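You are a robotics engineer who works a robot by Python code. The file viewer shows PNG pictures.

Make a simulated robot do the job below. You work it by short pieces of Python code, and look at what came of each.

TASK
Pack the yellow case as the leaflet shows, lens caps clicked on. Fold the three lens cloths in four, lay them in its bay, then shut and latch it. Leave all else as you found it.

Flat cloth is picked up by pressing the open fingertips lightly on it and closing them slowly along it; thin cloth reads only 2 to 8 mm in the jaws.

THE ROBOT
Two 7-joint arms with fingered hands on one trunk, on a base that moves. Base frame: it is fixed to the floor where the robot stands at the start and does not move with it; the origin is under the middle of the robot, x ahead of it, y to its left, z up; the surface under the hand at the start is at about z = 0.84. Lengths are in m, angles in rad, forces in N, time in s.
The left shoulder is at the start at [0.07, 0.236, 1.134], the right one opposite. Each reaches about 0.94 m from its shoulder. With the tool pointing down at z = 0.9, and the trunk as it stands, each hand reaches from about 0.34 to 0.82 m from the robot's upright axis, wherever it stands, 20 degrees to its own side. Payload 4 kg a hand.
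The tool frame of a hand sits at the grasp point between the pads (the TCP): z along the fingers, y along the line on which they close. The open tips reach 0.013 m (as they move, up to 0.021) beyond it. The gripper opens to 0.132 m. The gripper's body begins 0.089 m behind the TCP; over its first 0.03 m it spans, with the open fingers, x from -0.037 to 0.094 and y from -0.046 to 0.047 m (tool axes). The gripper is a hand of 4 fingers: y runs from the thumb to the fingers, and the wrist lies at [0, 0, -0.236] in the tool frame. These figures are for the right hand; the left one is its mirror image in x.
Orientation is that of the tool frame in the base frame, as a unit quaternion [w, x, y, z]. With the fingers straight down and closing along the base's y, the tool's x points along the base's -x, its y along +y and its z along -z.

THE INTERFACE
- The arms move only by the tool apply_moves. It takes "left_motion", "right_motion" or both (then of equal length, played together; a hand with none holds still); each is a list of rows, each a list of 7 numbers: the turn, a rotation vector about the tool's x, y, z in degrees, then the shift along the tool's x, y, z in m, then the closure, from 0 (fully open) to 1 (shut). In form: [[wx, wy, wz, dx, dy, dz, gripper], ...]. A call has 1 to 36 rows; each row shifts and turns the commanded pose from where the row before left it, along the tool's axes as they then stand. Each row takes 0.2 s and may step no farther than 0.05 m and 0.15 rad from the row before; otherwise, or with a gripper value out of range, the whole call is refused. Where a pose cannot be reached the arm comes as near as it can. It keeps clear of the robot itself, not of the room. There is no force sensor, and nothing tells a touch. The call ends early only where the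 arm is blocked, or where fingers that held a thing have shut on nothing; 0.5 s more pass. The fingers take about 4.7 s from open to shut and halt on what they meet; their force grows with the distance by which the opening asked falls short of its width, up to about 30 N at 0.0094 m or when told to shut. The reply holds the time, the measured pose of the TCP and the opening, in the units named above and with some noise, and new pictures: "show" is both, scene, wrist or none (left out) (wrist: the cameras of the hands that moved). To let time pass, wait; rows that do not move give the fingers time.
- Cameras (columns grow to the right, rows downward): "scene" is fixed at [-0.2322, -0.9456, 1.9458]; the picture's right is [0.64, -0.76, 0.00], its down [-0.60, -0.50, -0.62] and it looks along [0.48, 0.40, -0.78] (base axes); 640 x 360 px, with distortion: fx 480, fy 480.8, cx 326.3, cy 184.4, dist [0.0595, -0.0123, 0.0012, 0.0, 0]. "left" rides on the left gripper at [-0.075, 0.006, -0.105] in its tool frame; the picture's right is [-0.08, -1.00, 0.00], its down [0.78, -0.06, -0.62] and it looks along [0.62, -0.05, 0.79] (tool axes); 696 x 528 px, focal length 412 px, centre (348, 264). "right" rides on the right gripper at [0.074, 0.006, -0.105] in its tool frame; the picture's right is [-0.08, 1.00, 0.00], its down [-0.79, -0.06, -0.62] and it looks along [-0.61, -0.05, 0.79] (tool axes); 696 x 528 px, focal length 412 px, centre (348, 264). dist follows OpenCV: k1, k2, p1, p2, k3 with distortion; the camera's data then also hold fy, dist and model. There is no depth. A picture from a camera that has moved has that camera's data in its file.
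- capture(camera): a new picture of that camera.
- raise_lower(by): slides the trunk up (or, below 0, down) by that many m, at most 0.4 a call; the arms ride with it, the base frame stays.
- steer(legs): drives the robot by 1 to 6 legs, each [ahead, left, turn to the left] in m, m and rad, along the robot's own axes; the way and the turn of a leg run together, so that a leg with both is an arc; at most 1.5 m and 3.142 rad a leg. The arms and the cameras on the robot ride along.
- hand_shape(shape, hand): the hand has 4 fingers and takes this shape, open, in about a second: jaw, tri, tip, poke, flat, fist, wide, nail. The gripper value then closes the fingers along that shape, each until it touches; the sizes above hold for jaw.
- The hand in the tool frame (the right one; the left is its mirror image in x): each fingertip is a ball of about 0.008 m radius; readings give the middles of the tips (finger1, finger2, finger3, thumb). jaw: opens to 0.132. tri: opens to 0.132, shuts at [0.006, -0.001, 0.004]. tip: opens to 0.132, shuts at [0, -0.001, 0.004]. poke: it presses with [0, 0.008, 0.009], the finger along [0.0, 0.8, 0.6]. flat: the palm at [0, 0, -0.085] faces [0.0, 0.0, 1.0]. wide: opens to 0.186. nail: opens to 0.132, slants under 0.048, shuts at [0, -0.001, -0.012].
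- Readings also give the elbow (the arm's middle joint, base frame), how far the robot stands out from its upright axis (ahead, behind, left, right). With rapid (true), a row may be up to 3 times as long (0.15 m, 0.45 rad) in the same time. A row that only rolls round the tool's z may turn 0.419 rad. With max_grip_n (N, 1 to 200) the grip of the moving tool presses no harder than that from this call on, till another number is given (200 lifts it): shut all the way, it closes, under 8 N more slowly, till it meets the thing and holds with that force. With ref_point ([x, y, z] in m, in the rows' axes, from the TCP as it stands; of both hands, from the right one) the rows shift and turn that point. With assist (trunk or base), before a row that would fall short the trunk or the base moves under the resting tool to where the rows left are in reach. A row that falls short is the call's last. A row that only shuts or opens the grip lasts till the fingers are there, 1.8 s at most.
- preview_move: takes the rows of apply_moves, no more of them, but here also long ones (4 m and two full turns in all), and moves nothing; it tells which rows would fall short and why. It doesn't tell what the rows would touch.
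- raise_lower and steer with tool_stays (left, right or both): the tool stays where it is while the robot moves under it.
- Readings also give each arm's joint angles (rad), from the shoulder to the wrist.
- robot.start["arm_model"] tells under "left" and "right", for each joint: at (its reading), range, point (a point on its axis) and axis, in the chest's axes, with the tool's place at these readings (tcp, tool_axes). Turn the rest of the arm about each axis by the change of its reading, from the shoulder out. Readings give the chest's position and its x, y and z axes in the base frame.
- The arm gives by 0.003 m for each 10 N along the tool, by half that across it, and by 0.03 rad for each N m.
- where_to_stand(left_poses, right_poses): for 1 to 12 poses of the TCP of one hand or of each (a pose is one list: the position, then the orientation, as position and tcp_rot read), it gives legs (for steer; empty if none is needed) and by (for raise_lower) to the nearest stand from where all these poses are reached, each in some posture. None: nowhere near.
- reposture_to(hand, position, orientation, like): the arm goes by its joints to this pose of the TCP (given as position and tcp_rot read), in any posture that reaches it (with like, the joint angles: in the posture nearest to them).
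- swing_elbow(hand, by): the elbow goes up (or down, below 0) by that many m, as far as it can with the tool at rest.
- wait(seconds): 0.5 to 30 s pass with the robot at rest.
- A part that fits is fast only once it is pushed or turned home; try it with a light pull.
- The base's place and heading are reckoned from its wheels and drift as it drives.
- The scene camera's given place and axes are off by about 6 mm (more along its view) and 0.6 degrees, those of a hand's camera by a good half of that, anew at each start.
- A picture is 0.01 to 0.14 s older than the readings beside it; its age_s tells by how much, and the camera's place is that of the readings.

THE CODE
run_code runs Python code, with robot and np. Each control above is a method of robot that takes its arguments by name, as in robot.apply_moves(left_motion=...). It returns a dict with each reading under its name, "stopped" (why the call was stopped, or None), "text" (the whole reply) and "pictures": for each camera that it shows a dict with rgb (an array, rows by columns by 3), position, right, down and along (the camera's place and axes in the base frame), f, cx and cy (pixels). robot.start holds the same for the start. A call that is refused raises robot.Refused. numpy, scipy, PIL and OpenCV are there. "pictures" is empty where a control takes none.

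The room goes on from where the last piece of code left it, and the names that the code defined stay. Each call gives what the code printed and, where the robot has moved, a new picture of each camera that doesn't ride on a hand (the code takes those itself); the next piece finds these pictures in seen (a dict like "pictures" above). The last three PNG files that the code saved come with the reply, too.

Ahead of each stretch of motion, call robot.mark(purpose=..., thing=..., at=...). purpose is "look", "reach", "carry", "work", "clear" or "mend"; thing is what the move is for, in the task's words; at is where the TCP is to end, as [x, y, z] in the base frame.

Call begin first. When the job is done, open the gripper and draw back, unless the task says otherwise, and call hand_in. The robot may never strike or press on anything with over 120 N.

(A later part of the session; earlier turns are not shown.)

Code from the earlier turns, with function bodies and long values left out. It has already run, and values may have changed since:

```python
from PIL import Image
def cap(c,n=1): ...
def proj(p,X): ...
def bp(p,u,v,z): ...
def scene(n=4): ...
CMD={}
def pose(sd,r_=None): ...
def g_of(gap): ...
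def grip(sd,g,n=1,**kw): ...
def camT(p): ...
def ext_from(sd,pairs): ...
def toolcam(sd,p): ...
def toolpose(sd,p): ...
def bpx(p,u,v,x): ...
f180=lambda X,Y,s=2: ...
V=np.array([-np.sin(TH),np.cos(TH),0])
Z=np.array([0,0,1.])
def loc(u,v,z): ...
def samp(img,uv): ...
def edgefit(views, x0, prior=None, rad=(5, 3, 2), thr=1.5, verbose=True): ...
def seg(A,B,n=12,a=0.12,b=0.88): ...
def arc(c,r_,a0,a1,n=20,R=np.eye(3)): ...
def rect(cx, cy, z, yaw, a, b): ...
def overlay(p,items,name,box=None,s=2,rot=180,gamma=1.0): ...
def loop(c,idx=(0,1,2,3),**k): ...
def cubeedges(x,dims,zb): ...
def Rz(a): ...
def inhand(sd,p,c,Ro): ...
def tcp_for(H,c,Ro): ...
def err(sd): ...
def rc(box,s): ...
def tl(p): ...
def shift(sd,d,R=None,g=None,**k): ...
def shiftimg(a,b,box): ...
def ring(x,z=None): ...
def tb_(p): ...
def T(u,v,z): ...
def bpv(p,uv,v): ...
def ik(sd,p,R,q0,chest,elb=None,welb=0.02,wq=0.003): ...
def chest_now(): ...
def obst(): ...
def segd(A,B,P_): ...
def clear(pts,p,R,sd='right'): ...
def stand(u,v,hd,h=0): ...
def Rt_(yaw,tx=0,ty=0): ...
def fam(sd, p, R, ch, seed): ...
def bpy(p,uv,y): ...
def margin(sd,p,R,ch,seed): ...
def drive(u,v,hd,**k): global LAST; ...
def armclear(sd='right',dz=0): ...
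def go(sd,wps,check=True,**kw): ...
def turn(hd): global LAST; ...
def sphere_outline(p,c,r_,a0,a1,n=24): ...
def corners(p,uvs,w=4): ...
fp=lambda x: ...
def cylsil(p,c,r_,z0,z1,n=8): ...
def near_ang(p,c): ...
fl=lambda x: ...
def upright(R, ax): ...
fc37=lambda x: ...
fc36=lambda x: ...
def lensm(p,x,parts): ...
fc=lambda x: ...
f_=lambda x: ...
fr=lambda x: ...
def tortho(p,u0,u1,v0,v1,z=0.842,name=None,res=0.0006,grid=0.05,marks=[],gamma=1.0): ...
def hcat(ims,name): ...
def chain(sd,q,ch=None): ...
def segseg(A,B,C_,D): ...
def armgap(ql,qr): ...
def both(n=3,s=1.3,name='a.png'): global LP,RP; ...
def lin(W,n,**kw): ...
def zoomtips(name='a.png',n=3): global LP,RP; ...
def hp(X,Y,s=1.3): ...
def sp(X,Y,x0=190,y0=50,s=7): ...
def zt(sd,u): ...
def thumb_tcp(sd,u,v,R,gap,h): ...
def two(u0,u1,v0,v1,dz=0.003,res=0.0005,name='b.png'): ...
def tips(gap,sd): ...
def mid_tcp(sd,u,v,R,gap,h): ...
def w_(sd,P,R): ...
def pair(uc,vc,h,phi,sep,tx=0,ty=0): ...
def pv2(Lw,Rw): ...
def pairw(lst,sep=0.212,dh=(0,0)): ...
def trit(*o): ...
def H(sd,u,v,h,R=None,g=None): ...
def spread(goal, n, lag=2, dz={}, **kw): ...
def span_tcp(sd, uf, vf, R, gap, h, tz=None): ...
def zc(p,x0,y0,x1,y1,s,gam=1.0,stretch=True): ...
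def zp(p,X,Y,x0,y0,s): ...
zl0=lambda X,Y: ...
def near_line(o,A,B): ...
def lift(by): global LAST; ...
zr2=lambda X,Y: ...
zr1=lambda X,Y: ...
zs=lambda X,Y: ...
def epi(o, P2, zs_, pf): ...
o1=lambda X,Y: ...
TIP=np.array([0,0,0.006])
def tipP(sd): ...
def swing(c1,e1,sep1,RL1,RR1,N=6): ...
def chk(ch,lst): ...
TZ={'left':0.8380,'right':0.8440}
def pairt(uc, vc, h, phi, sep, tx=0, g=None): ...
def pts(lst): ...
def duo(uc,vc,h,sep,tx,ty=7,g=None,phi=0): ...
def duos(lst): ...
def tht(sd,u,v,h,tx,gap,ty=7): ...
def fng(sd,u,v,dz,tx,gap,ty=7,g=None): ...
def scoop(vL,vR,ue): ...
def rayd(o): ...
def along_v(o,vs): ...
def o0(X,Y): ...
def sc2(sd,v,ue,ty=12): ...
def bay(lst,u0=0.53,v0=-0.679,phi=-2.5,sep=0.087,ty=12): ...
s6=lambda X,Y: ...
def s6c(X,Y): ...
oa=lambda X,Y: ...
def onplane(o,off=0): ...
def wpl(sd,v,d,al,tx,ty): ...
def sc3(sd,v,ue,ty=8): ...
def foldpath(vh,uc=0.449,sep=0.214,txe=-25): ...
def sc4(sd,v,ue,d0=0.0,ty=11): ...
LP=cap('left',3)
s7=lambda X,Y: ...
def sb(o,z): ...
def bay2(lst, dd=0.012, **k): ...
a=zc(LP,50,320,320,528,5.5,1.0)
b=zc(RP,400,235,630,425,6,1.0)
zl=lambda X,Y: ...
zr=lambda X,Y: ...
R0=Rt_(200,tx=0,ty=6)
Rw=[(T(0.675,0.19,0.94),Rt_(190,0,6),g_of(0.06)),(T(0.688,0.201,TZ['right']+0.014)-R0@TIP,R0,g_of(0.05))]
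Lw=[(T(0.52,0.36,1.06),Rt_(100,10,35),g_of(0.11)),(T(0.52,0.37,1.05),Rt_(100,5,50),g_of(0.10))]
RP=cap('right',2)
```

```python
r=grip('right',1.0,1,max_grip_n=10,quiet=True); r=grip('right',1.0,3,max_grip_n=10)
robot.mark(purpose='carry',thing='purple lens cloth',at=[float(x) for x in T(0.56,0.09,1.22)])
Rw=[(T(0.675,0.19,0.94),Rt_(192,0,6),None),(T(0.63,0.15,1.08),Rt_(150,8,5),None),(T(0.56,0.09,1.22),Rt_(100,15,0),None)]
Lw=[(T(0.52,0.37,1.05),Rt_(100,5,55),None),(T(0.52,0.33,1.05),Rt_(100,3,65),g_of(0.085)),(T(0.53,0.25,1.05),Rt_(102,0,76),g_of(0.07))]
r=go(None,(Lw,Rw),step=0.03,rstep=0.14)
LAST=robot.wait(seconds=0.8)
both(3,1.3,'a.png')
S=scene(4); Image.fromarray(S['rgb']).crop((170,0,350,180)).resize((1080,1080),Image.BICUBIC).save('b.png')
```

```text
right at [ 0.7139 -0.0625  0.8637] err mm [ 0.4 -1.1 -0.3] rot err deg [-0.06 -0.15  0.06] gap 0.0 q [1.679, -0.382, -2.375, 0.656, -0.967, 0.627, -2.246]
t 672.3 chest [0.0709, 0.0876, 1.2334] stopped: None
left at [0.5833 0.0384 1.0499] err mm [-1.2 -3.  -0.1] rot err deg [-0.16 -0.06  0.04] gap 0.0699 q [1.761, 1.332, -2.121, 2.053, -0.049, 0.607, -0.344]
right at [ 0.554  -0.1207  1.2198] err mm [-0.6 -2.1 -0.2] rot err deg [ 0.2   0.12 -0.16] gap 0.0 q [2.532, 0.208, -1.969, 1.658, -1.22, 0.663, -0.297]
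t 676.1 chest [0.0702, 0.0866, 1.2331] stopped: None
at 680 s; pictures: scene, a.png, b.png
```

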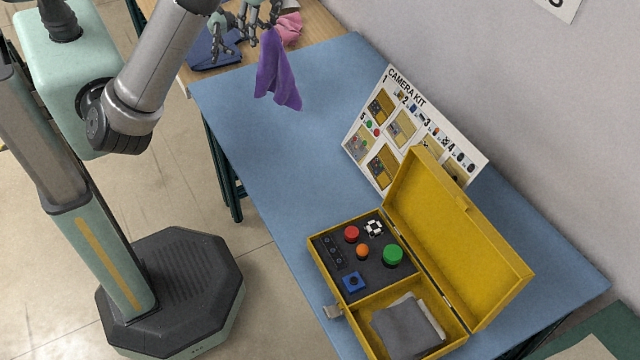

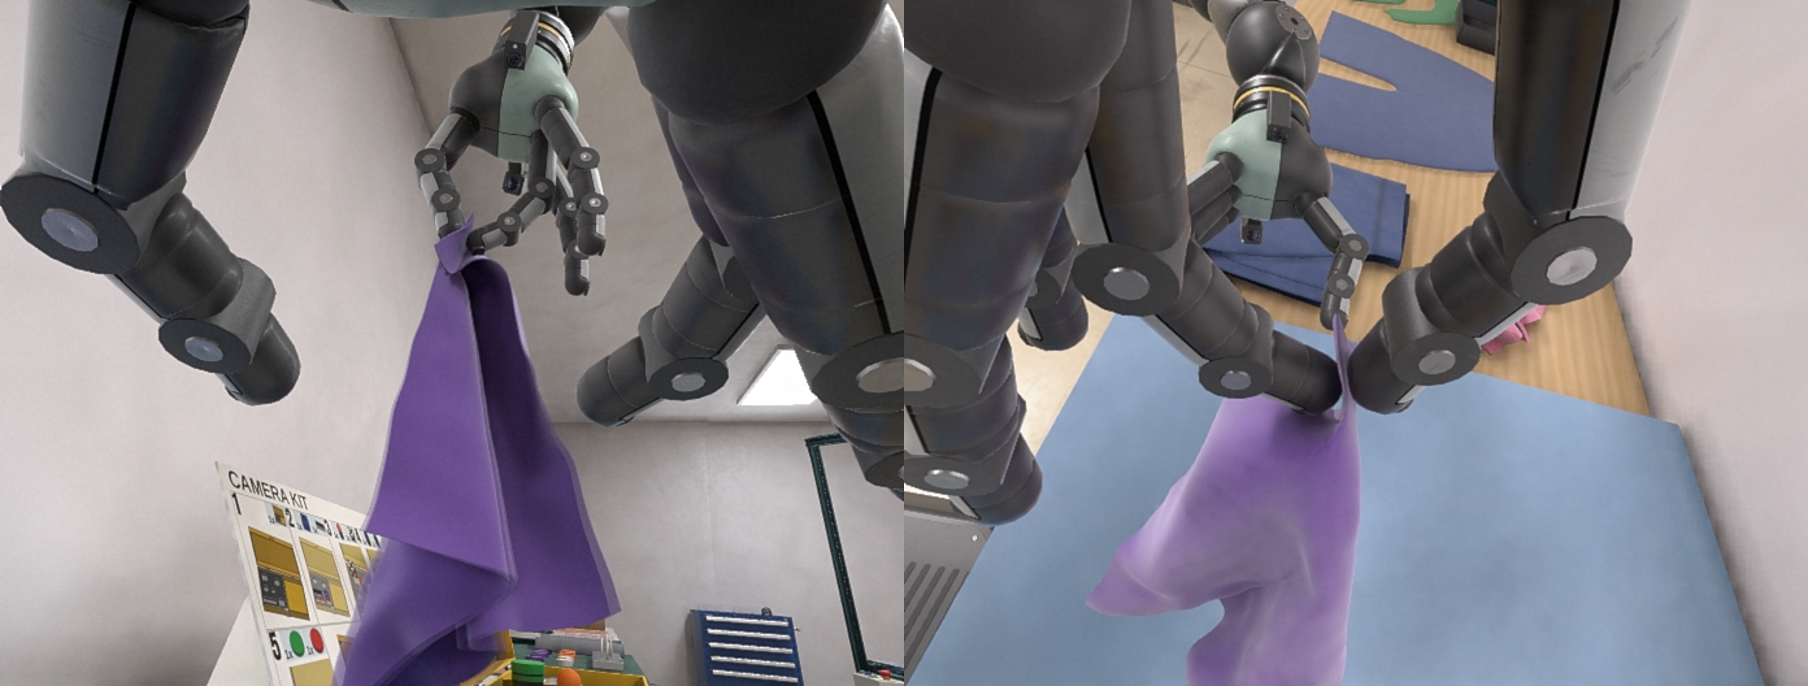

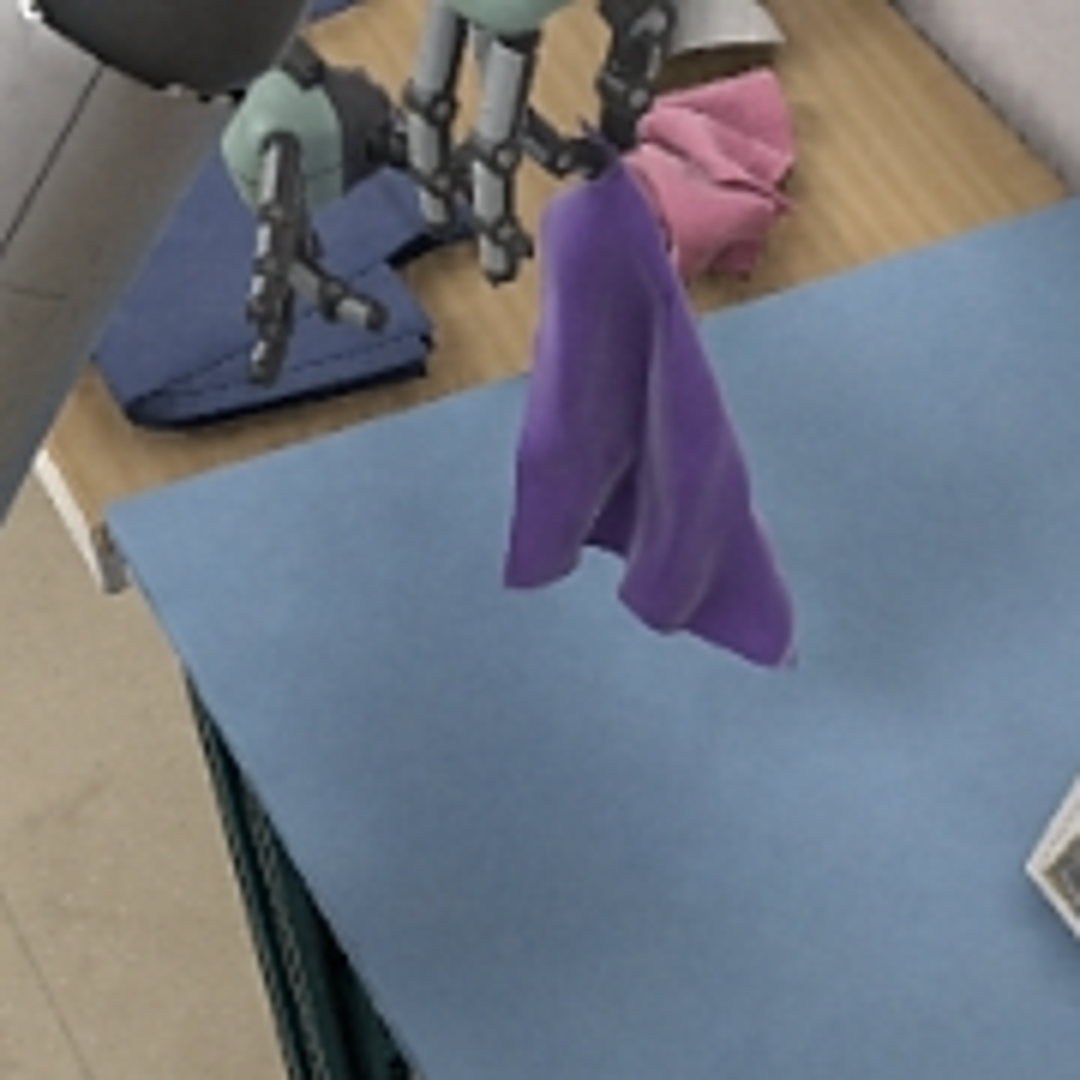

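```python
LP=cap('left',4);RP=cap('right',4); S=scene(4)
hcat([zc(LP,230,140,510,528,2.8,0.8),zc(RP,120,220,400,528,3.52,0.8)],'a.png')
Image.fromarray(S['rgb']).crop((230,10,330,125)).resize((1000,1150),Image.BICUBIC).save('b.png')
```

```text
at 680 s; pictures: a.png, b.png
```

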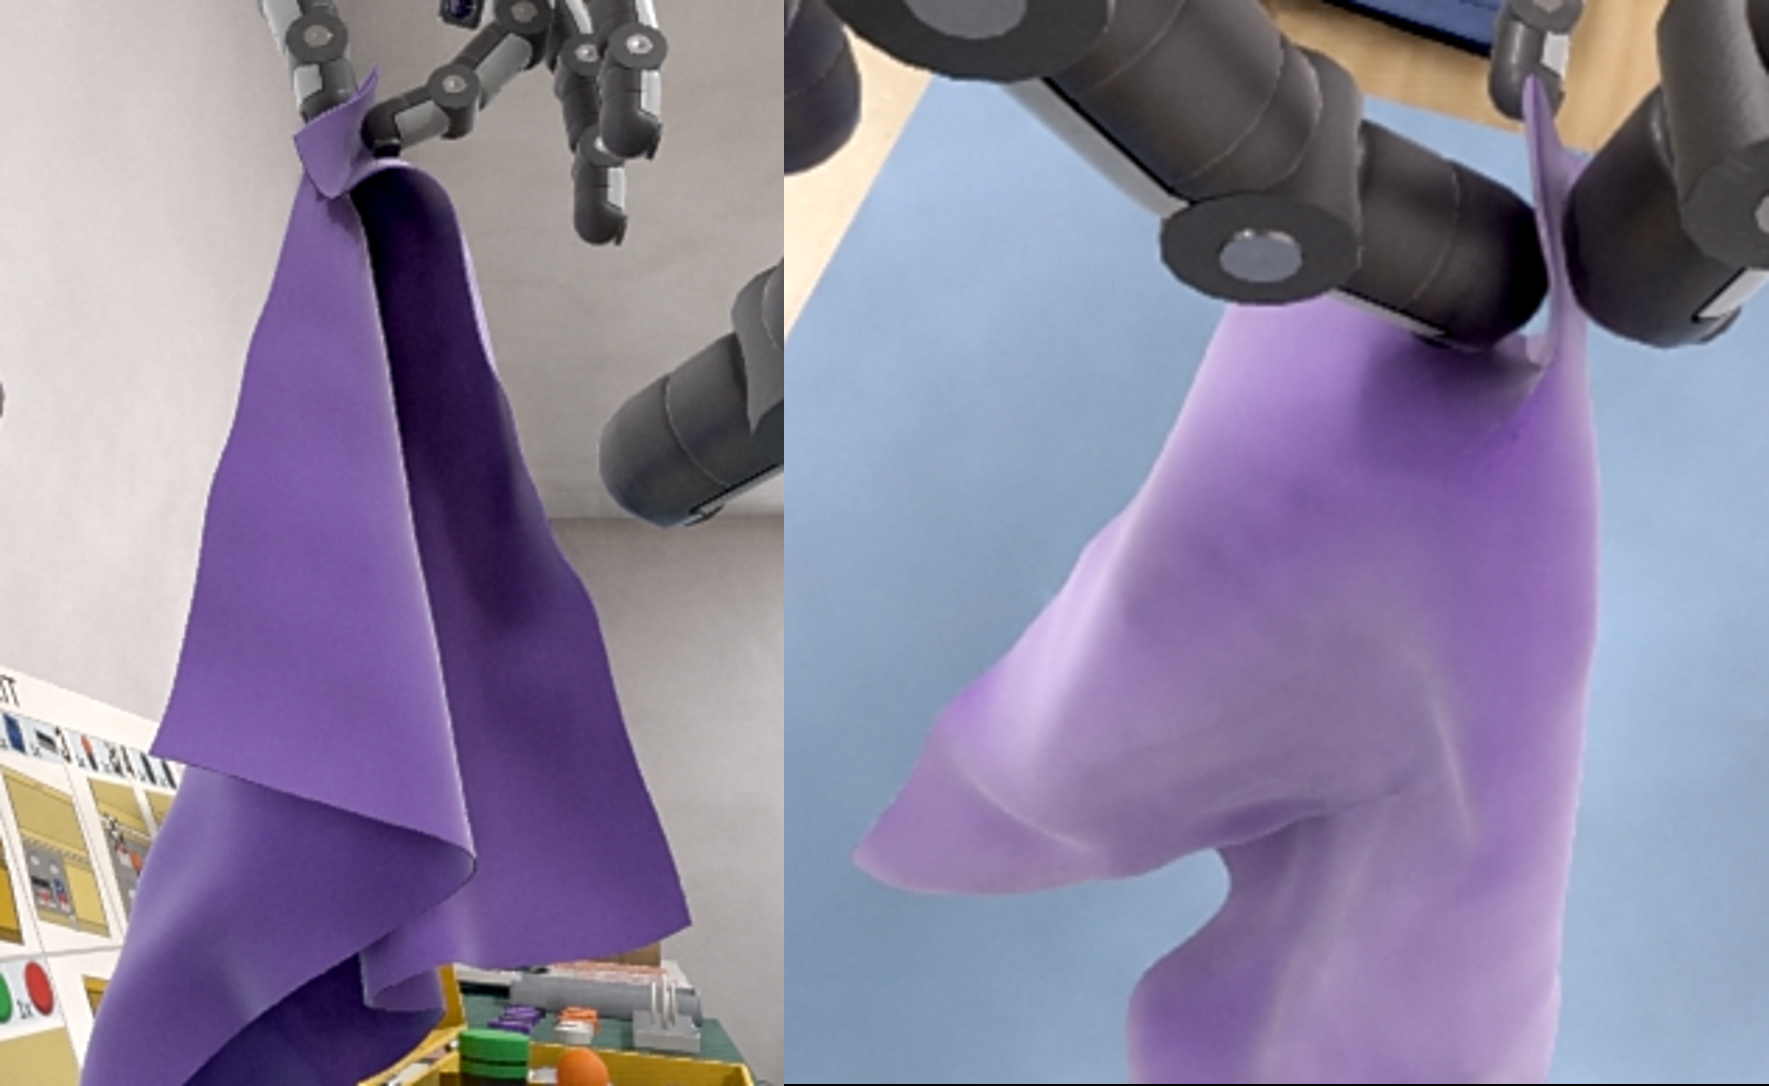

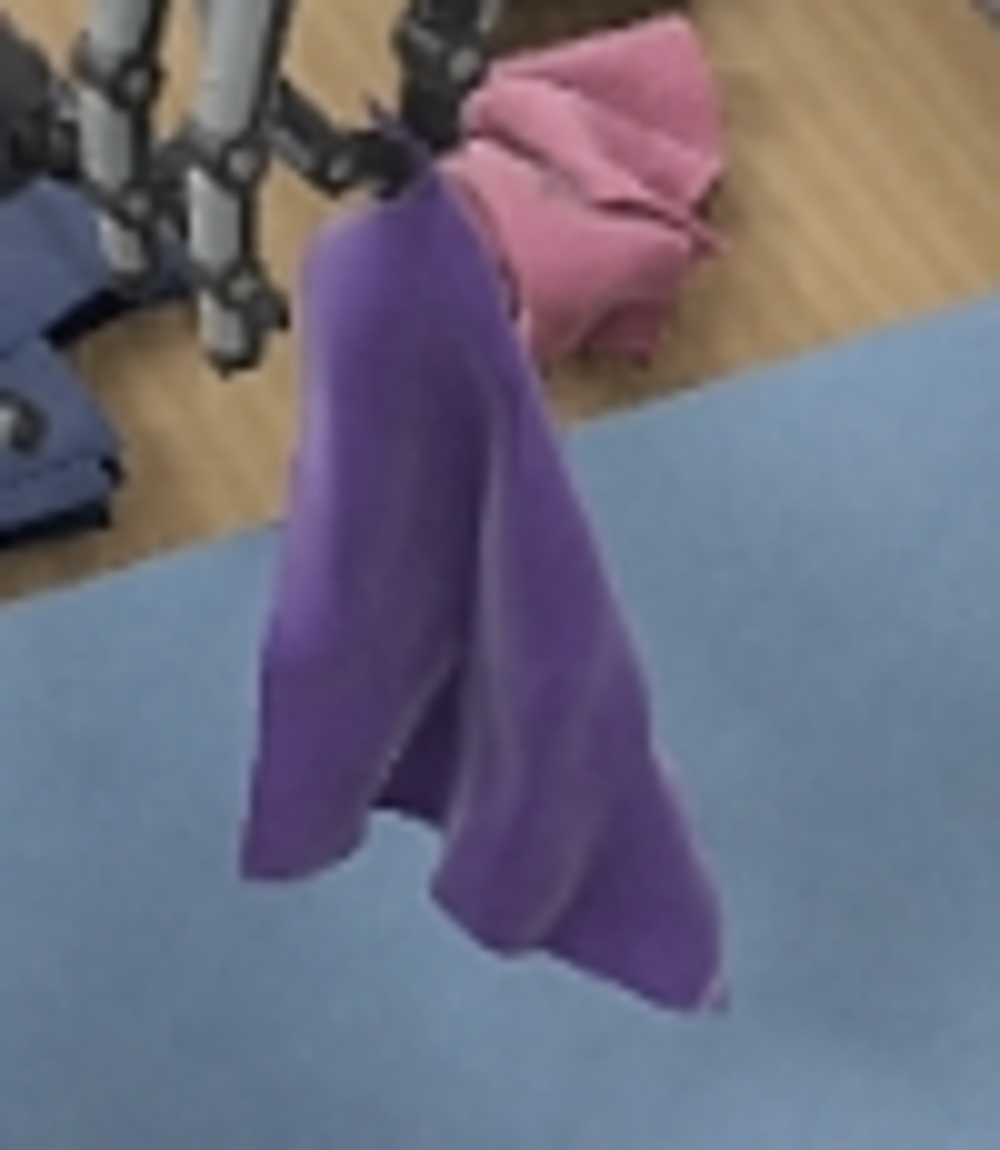

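```python
zl=lambda X,Y: zp(LP,X,Y,230,140,2.8); zr=lambda X,Y: zp(RP,X-784,Y,120,220,3.52)
def s10(X,Y):
    o=sp(X,Y,230,10,10); return o
print('pinch',tb_(tipP('right')))
print('C',trit(zl(691,924),zr(853,858)),trit(zl(691,924),s10(240,878)))
print('C edge',trit(zl(585,585),zr(1085,548)))
print('C hem',trit(zl(470,965),zr(1200,852)),trit(zl(470,965),s10(365,830)))
print('crest',trit(zl(474,862),s10(372,808)))
print('A',along_v(zl(150,752),[0.16,0.14,0.12,0.10,0.08]))
print('crest',along_v(zl(474,862),[0.16,0.14,0.12,0.10,0.08]))
```

```text
pinch [0.5615 0.0903 1.2142]
C (array([0.4808, 0.0717, 0.997 ]), array([0.0033, 0.0033])) (array([0.4841, 0.0852, 0.9965]), array([0.0007, 0.0007]))
C edge (array([0.506 , 0.114 , 1.0601]), array([0.0015, 0.0015]))
C hem (array([0.5352, 0.0853, 0.9852]), array([0.0049, 0.0049])) (array([0.529 , 0.0987, 0.9861]), array([0.0003, 0.0003]))
crest (array([0.5287, 0.0872, 1.0046]), array([0.0011, 0.0011]))
A [[0.579, 0.16, 1.018], [0.587, 0.14, 1.02], [0.595, 0.12, 1.021], [0.603, 0.1, 1.023], [0.611, 0.08, 1.024]]
crest [[0.522, 0.16, 1.005], [0.524, 0.14, 1.005], [0.526, 0.12, 1.005], [0.528, 0.1, 1.005], [0.53, 0.08, 1.005]]
at 680 s; pictures: none, as the robot has not moved
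```

```python
robot.mark(purpose='reach',thing='purple lens cloth',at=[float(x) for x in T(0.575,0.148,1.017)])
Rw=[(T(0.61,0.10,1.22),Rt_(40,7,-13),None)]
Lw=[(T(0.518,0.205,1.036),Rt_(135,0,76),g_of(0.05))]
r=go(None,(Lw,Rw),step=0.02,rstep=0.10)
LAST=robot.wait(seconds=1.0)
LP=cap('left',3);RP=cap('right',3); S=scene(3)
hcat([zc(LP,200,140,510,528,2.8,0.8),zc(RP,120,220,480,528,3.0,0.8)],'a.png')
Image.fromarray(S['rgb']).crop((230,10,330,125)).resize((1000,1150),Image.BICUBIC).save('b.png')
```

```text
left at [0.556  0.0015 1.0355] err mm [-1.1 -2.3 -0.5] rot err deg [-0.03 -0.32 -0.21] gap 0.051 q [1.552, 1.318, -2.159, 2.48, 0.295, -0.36, -0.415]
right at [ 0.6035 -0.1291  1.2201] err mm [-1.4 -1.7  0.1] rot err deg [ 0.23  0.21 -0.16] gap 0.0 q [2.466, 0.108, -2.028, 1.428, -1.237, 0.693, 0.611]
t 682.8 chest [0.0699, 0.0865, 1.2336] stopped: None
at 684 s; pictures: scene, a.png, b.png
```

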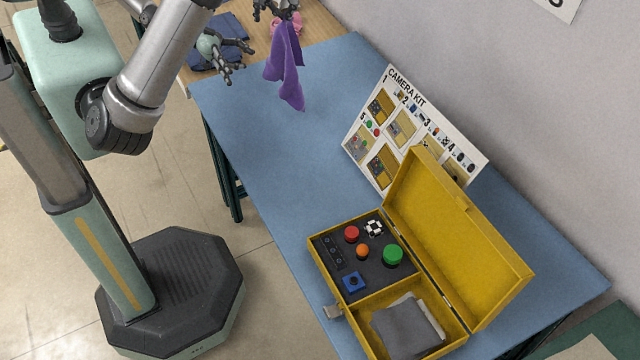

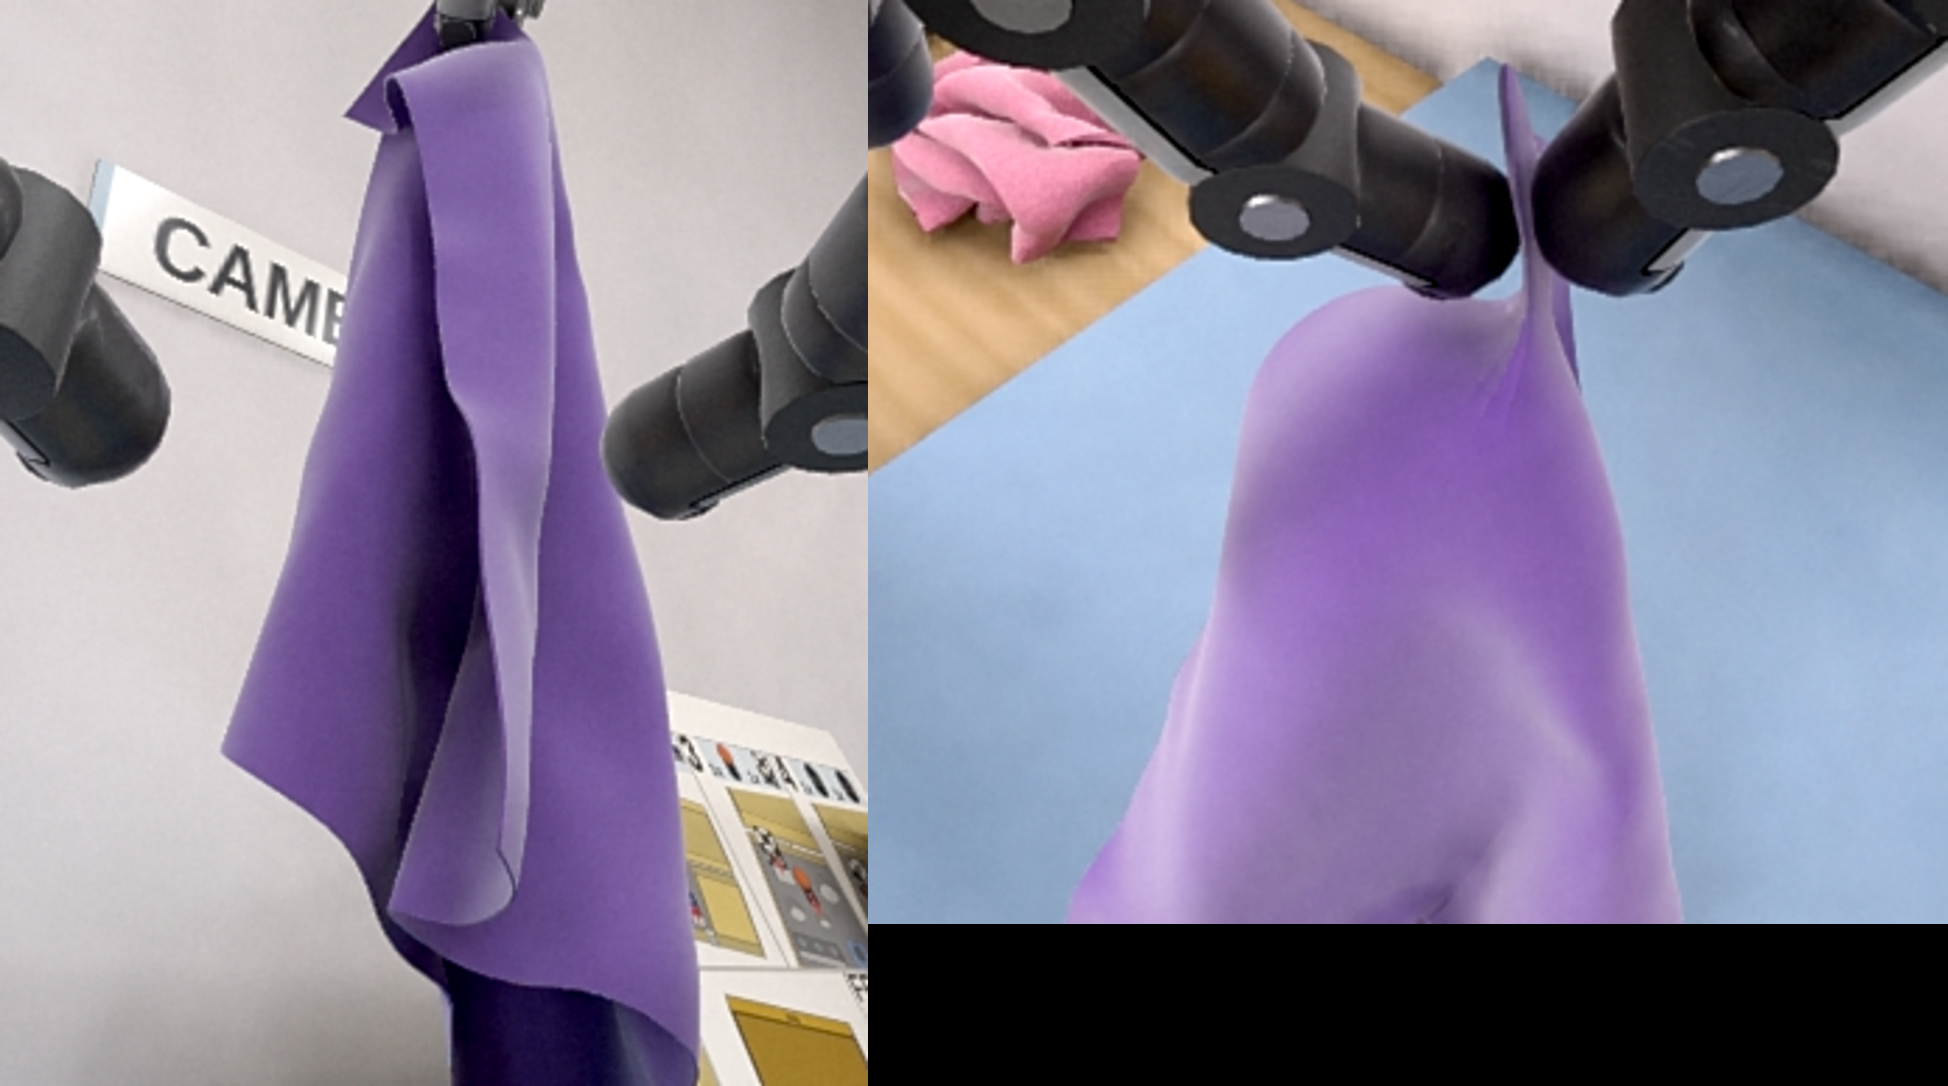

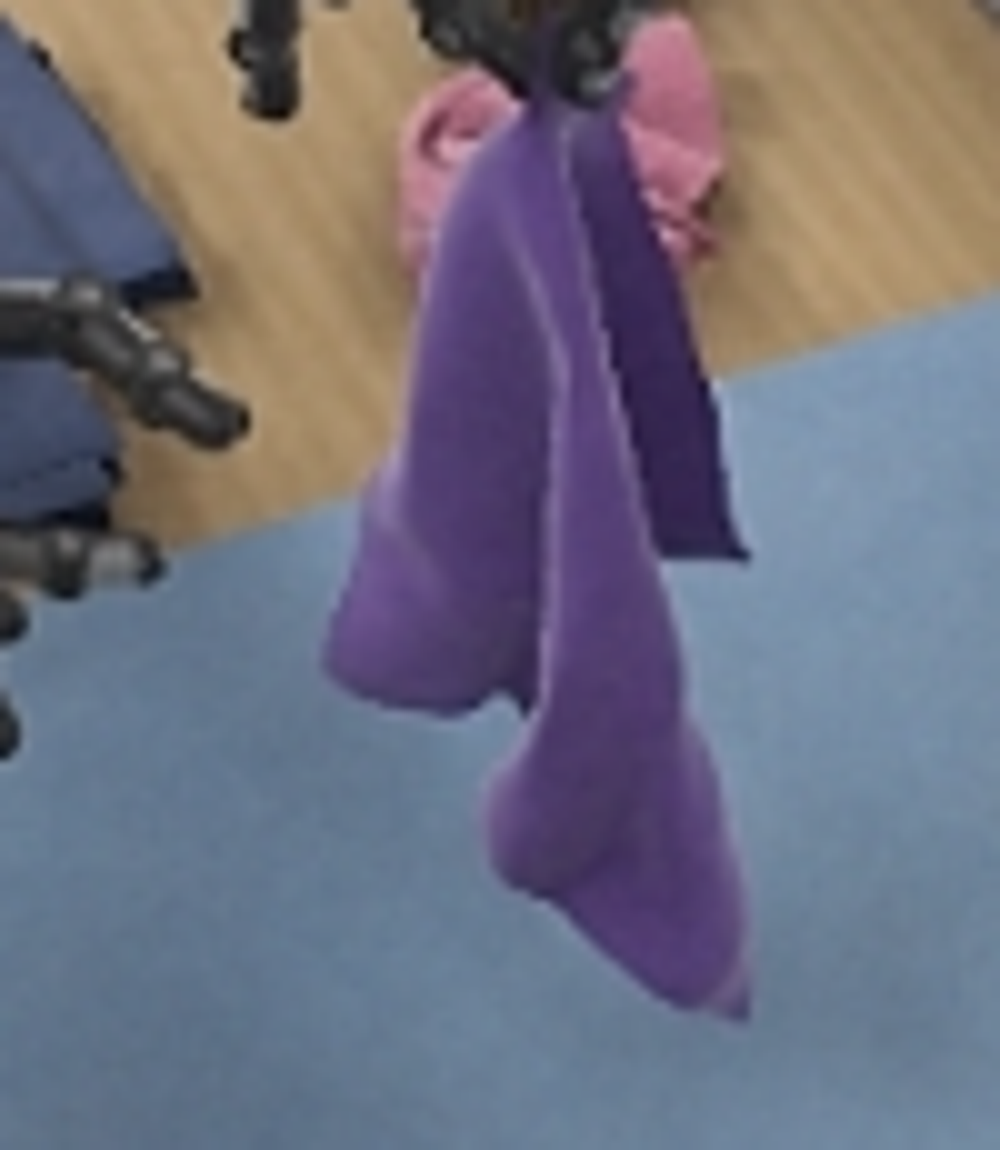

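```python
p,R=pose('left'); ft=LAST['left_fingertips']
offs=[]
for t,(X,Y) in [(ft[3],(222,417)),(ft[1],(137,560))]:
    uv=proj(S,p+R@np.array(t)); o=sp(X,Y,230,10,10); offs.append(uv-np.array(o[1:]))
print(offs); so=np.mean(offs,0)
s10c=lambda X,Y:(S,sp(X,Y,230,10,10)[1]+so[0],sp(X,Y,230,10,10)[2]+so[1])
zl=lambda X,Y: zp(LP,X,Y,200,140,2.8)
c,res=trit(zl(498,848),s10c(322,660)); print('C',c,res)
print('hem',trit(zl(513,895),s10c(380,703)),trit(zl(470,925),s10c(455,712)))
print('edge',trit(zl(480,520),s10c(372,480)))
print(R.T@(T(*c)-p))
LPa=LP; oa=zl(498,848)
```

```text
[array([-0.0324,  3.1208]), array([0.9539, 2.7815])]
C [0.5434 0.1565 0.9916] [0.0007 0.0007]
hem (array([0.5546, 0.1392, 0.9847]), array([0.0004, 0.0004])) (array([0.5744, 0.1284, 0.98  ]), array([0.0008, 0.0008]))
edge (array([0.5625, 0.1492, 1.048 ]), array([0.0075, 0.0075]))
[-0.0304  0.0137  0.0601]
at 684 s; pictures: none, as the robot has not moved
```

```python
Rp=Rt_(135,0,76); tgt=T(0.5615,0.141,1.006)
r=go('left',[(tgt-Rp@TIP-0.03*Rp[:,2],Rp,g_of(0.042)),(tgt-Rp@TIP,Rp,g_of(0.036))],step=0.018)
LP=cap('left',3)
zc(LP,170,150,570,480,3,0.8).save('a.png')
```

```text
left at [ 0.571  -0.0693  1.0079] err mm [-1.1 -3.   0.4] rot err deg [-0.15 -0.17 -0.11] gap 0.0357 q [1.447, 1.025, -2.096, 2.321, 0.403, -0.483, -0.401]
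t 686.0 chest [0.0702, 0.0861, 1.2336] stopped: None
at 686 s; pictures: scene, a.png
```

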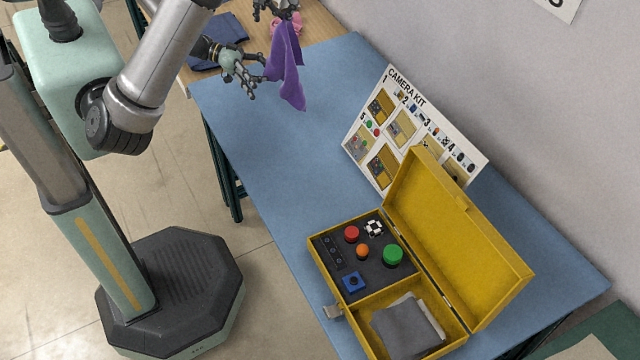

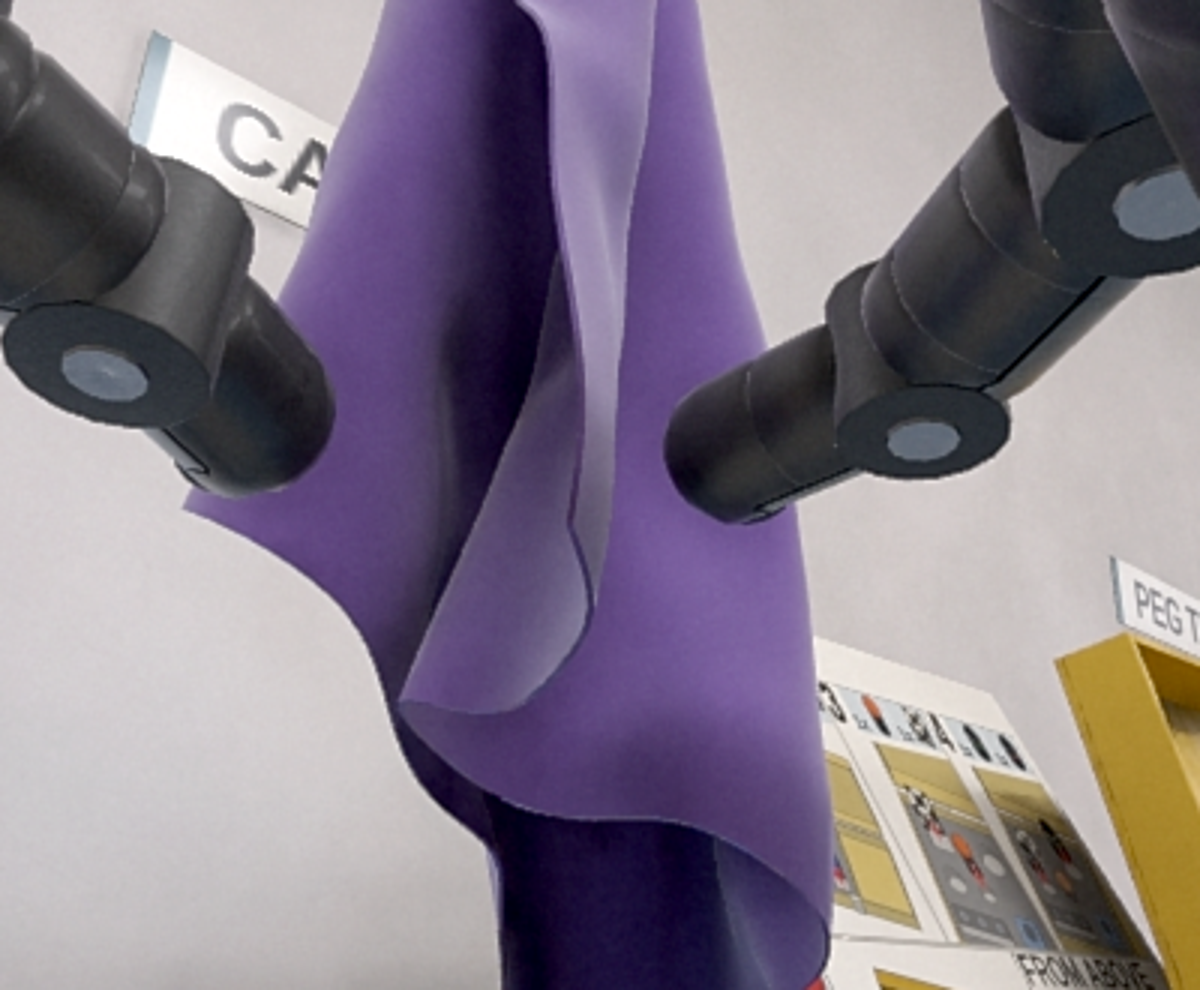

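```python
c2,res=trit(oa,zp(LP,570,522,170,150,3)); print(c2,res)
p,R=pose('left'); print('corner in tool',R.T@(T(*c2)-p))
c3,res=trit(zp(LPa,390,912,200,140,2.8),zp(LP,400,700,170,150,3)); print(c3,res,R.T@(T(*c3)-p))
c4,res=trit(zp(LPa,452,392,200,140,2.8),zp(LP,520,5,170,150,3)); print(c4,res,R.T@(T(*c4)-p))
```

```text
[0.549  0.1465 0.9916] [0.0022 0.0022]
corner in tool [-0.0181  0.0027 -0.0049]
[0.5918 0.1288 0.9801] [0.0007 0.0007] [-0.0187 -0.0152  0.0393]
[0.5768 0.1353 1.0726] [0.002 0.002] [ 0.0672 -0.0089  0.0019]
at 686 s; pictures: none, as the robot has not moved
```

```python
p,R=CMD['left']
r=lin({'left':(p+0.009*R[:,2]+0.005*R[:,1],R,g_of(0.024))},3,quiet=True,max_grip_n=10)
r=grip('left',1.0,1,max_grip_n=10,quiet=True); r=grip('left',1.0,2,max_grip_n=10)
LP=cap('left',3)
zc(LP,170,150,570,480,3,0.8).save('a.png')
print(tb_(tipP('left')),tb_(tipP('right')),np.linalg.norm(tipP('left')-tipP('right')))
```

```text
left at [ 0.5694 -0.0786  1.0057] err mm [-1.7 -2.3  0.4] rot err deg [-0.08 -0.22 -0.05] gap 0.0 q [1.433, 0.991, -2.086, 2.309, 0.412, -0.504, -0.405]
t 689.7 chest [0.0701, 0.0861, 1.2335] stopped: None
[0.5641 0.1313 1.0038] [0.6115 0.1003 1.2142] 0.21785389597024973
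at 690 s; pictures: scene, a.png
```

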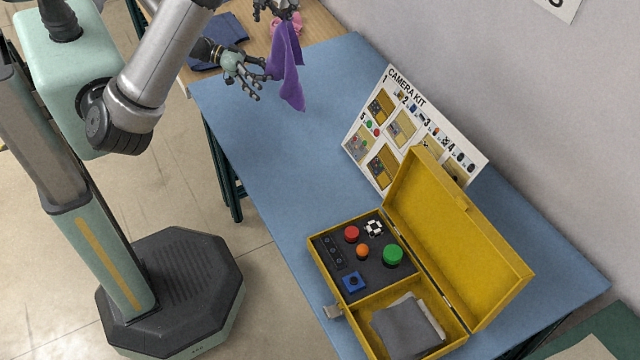

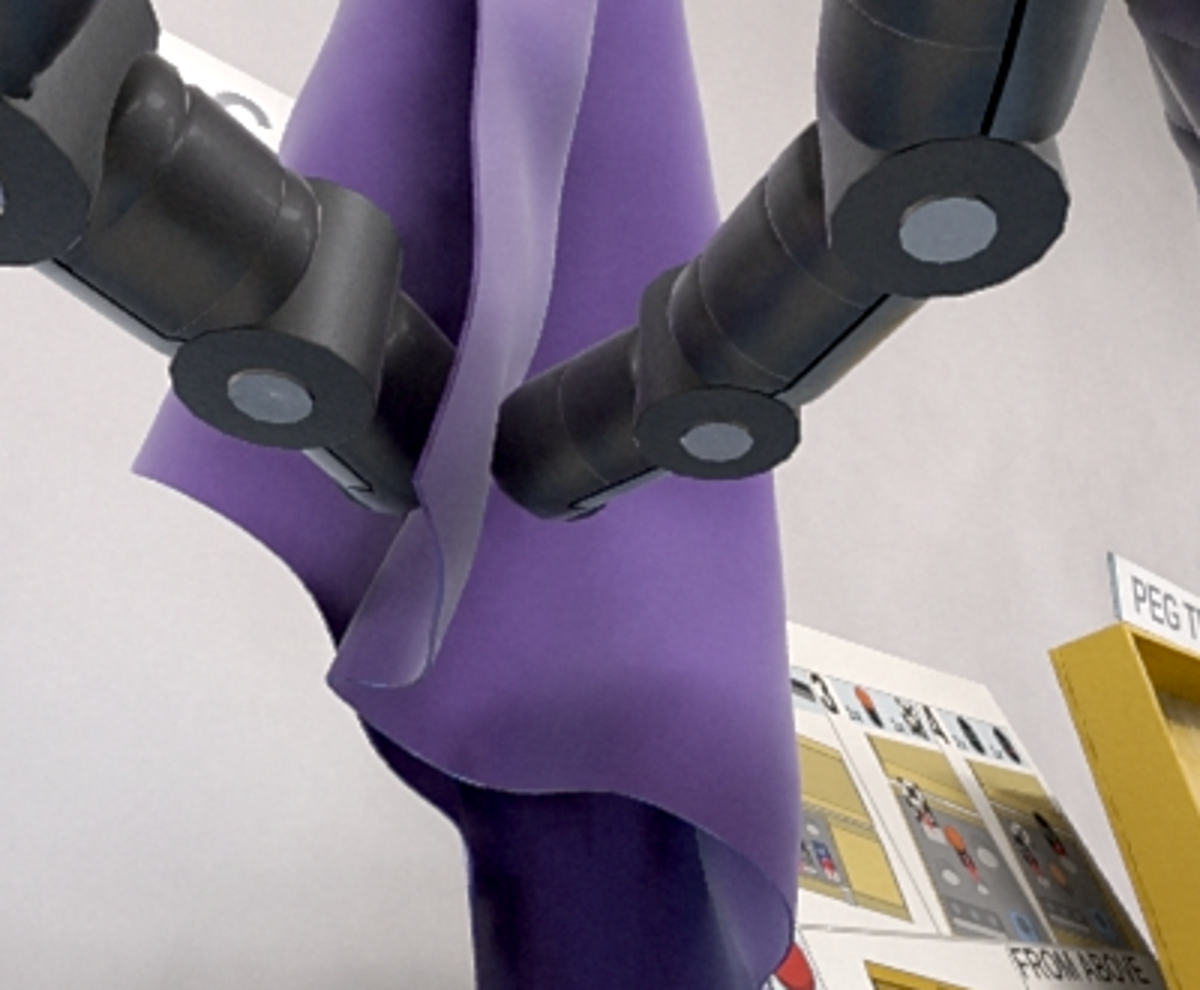

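```python
robot.mark(purpose='work',thing='purple lens cloth',at=[float(x) for x in T(0.546,0.106,1.12)])
e1=0.21*V+0.04*Z; e1/=np.linalg.norm(e1)
Lw,Rw=swing(T(0.546,0.106,1.122),e1,0.212,Rt_(90,15,12),Rt_(68,14,-8),N=5)
r=go(None,(Lw,Rw),step=0.028,rstep=0.13)
LAST=robot.wait(seconds=0.6)
both(3,1.3,'a.png')
S=scene(4); Image.fromarray(S['rgb']).crop((190,0,350,160)).resize((1120,1120),Image.BICUBIC).save('b.png')
```

```text
left at [ 0.5818 -0.0047  1.1478] err mm [-2.2 -4.9  0.3] rot err deg [-0.16 -0.25  0.31] gap 0.0 q [2.414, 0.621, -1.962, 2.018, -1.117, 0.433, -0.105]
right at [ 0.5068 -0.1966  1.1078] err mm [-1.3 -1.3 -0.1] rot err deg [-0.02 -0.22  0.17] gap 0.0 q [2.45, 0.463, -2.089, 2.047, -1.08, 0.367, 0.367]
t 692.4 chest [0.0697, 0.0849, 1.2337] stopped: None
at 694 s; pictures: scene, a.png, b.png
```

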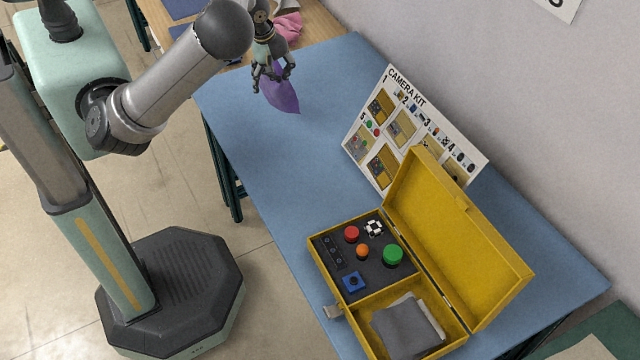

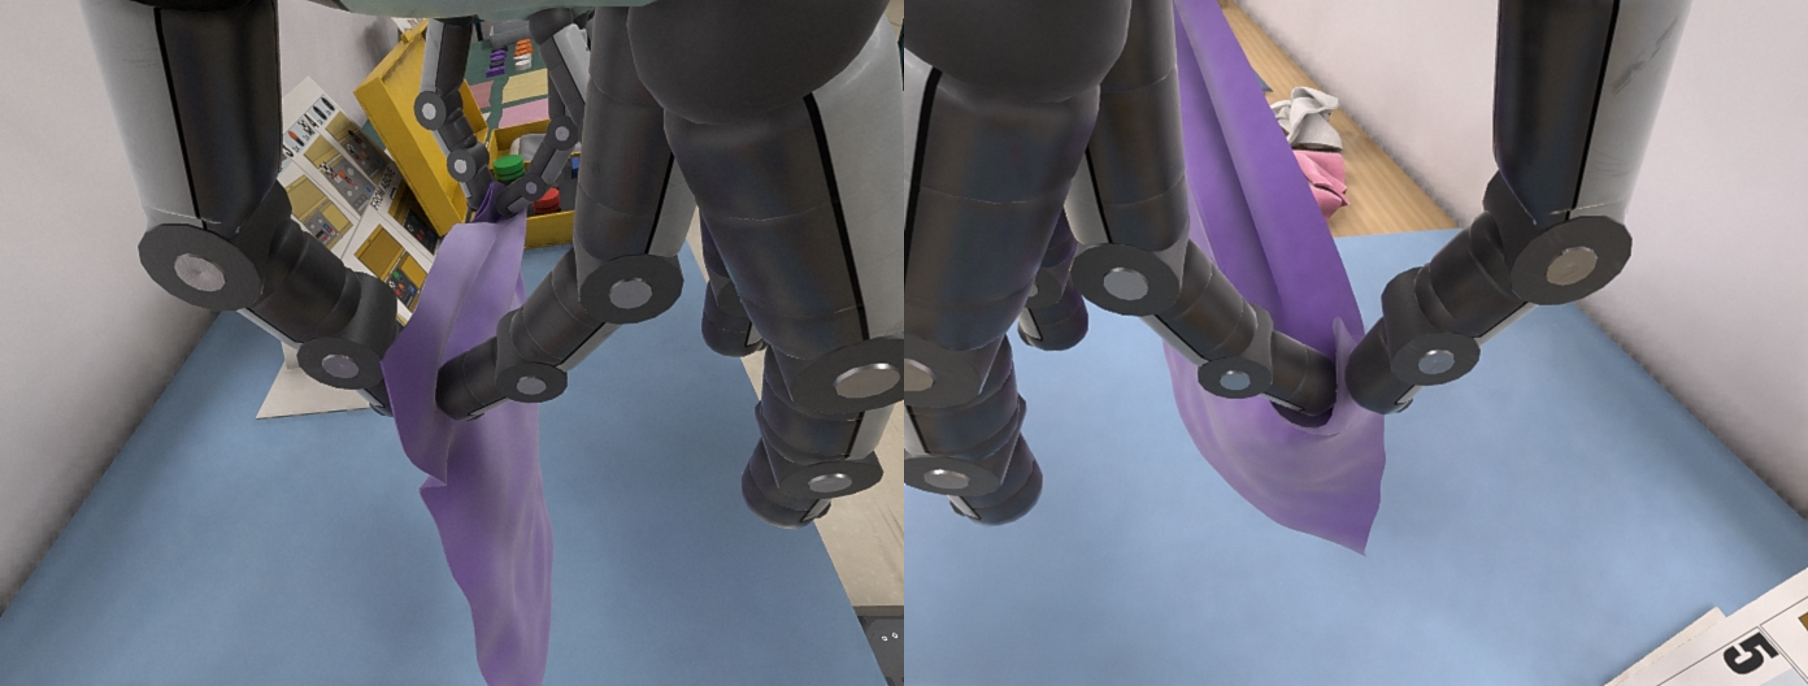

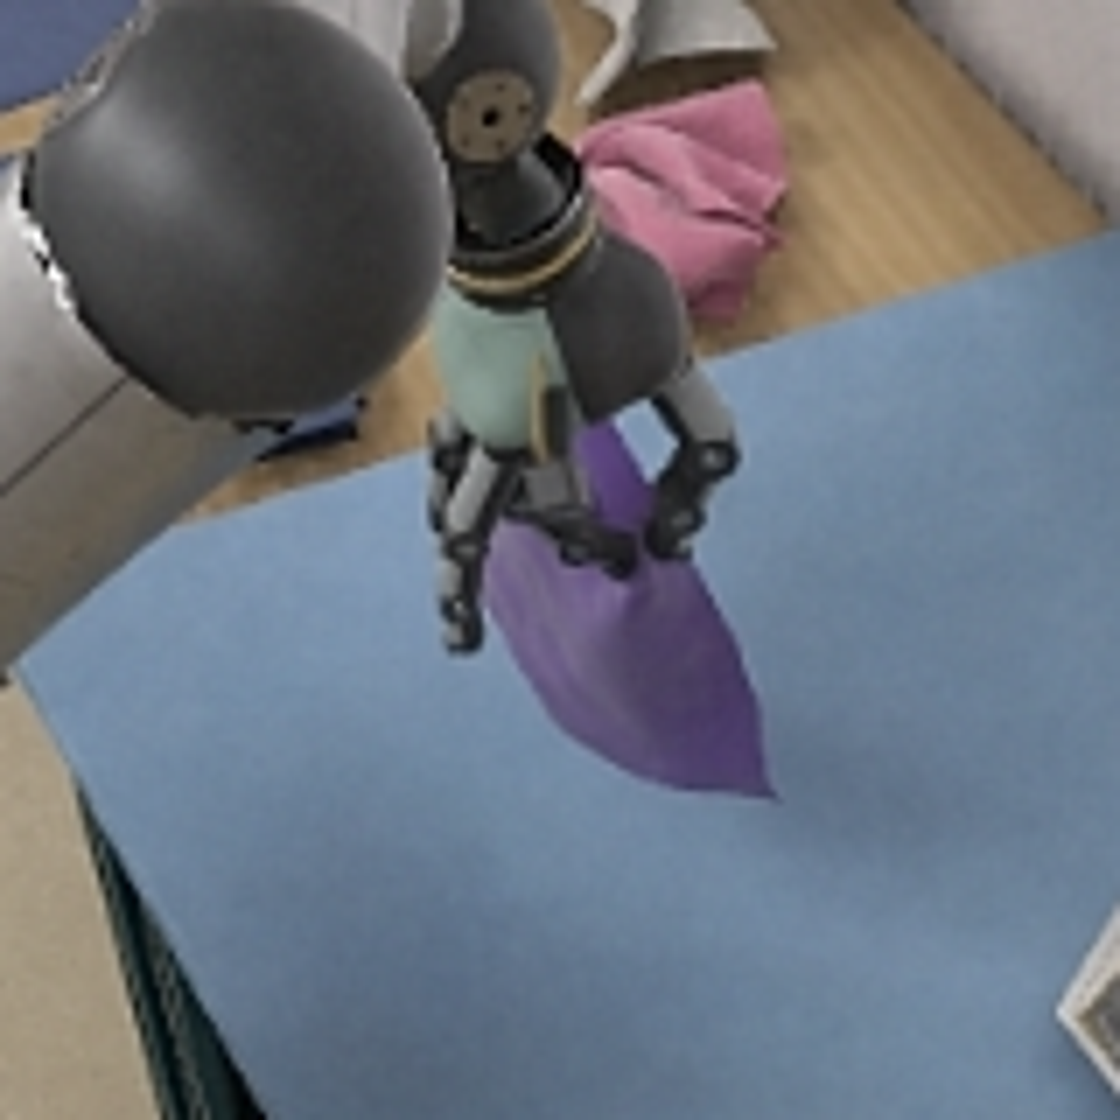

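```python
s7c=lambda X,Y:(S,sp(X,Y,190,0,7)[1]+so[0],sp(X,Y,190,0,7)[2]+so[1])
print('A',trit(hp(1366,553),s7c(777,797)))
print('side',trit(hp(1386,455),s7c(752,680)))
print('hem',trit(hp(1280,516),s7c(650,782)),trit(hp(1215,463),s7c(560,725)),trit(hp(1178,400),s7c(500,635)))
print(tb_(tipP('left')),tb_(tipP('right')))
```

```text
A (array([0.6064, 0.0184, 0.9231]), array([0.0017, 0.0017]))
side (array([0.6088, 0.038 , 0.9801]), array([0.0068, 0.0068]))
hem (array([0.5681, 0.0582, 0.9176]), array([0.006, 0.006])) (array([0.5439, 0.0996, 0.926 ]), array([0.0053, 0.0053])) (array([0.5285, 0.1214, 0.9649]), array([0.0056, 0.0056]))
[0.546  0.2101 1.1418] [0.546  0.0019 1.1022]
at 694 s; pictures: none, as the robot has not moved
```

```python
robot.mark(purpose='carry',thing='purple lens cloth',at=[float(x) for x in T(0.53,-0.105,0.88)])
r=drive(-0.165,-0.11,0)
def wpl(sd,v,d,al,tx,ty,yaw=90,ue=0.353):
    a=np.radians(al); R=Rt_(yaw,tx,ty); return (T(ue+d*np.cos(a),v,TZ[sd]+d*np.sin(a)+0.004)-R@TIP,R,None)
Lw=[(T(0.312,0.0,1.13),Rt_(90,25,10),None),wpl('left',0.0,0.165,103,30,8),wpl('left',0.0,0.168,52,24,8),wpl('left',0.0,0.19,18,18,8)]
Rw=[(T(0.305,-0.209,1.09),Rt_(66,22,-14),None),wpl('right',-0.209,0.12,110,26,-16,66),wpl('right',-0.209,0.123,52,20,-14,66),wpl('right',-0.209,0.145,20,13,-10,66)]
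r=go(None,(Lw,Rw),step=0.02)
both(3,1.3,'a.png')
S=scene(4); tortho(S,0.25,0.62,-0.33,0.10,0.843,'c.png',0.0005)
```

```text
leg [-0.1958 -0.2163] 0.0009901985772021171 now [-0.1629 -0.1077  0.    ] 0.0005615801595420466 None
left [ 0.3484 -0.0115  1.1487] [2.414, 0.62, -1.96, 2.018, -1.117, 0.435, -0.105]
right [ 0.3484 -0.2166  1.1085] [2.45, 0.461, -2.089, 2.046, -1.082, 0.368, 0.367]
left at [ 0.4948 -0.1926  0.9074] err mm [-1.4 -1.   1. ] rot err deg [-0.16 -0.22  0.15] gap 0.0 q [1.852, 0.349, -2.176, 1.393, -0.836, 0.133, -0.466]
right at [ 0.3789 -0.3699  0.9032] err mm [ 0.   1.7 -0.1] rot err deg [ 0.07 -0.3  -0.11] gap 0.0 q [1.876, 0.323, -2.161, 1.524, -0.922, 0.07, 0.07]
t 702.2 chest [-0.1893, -0.048, 1.2339] stopped: None
at 702 s; pictures: scene, a.png, c.png
```

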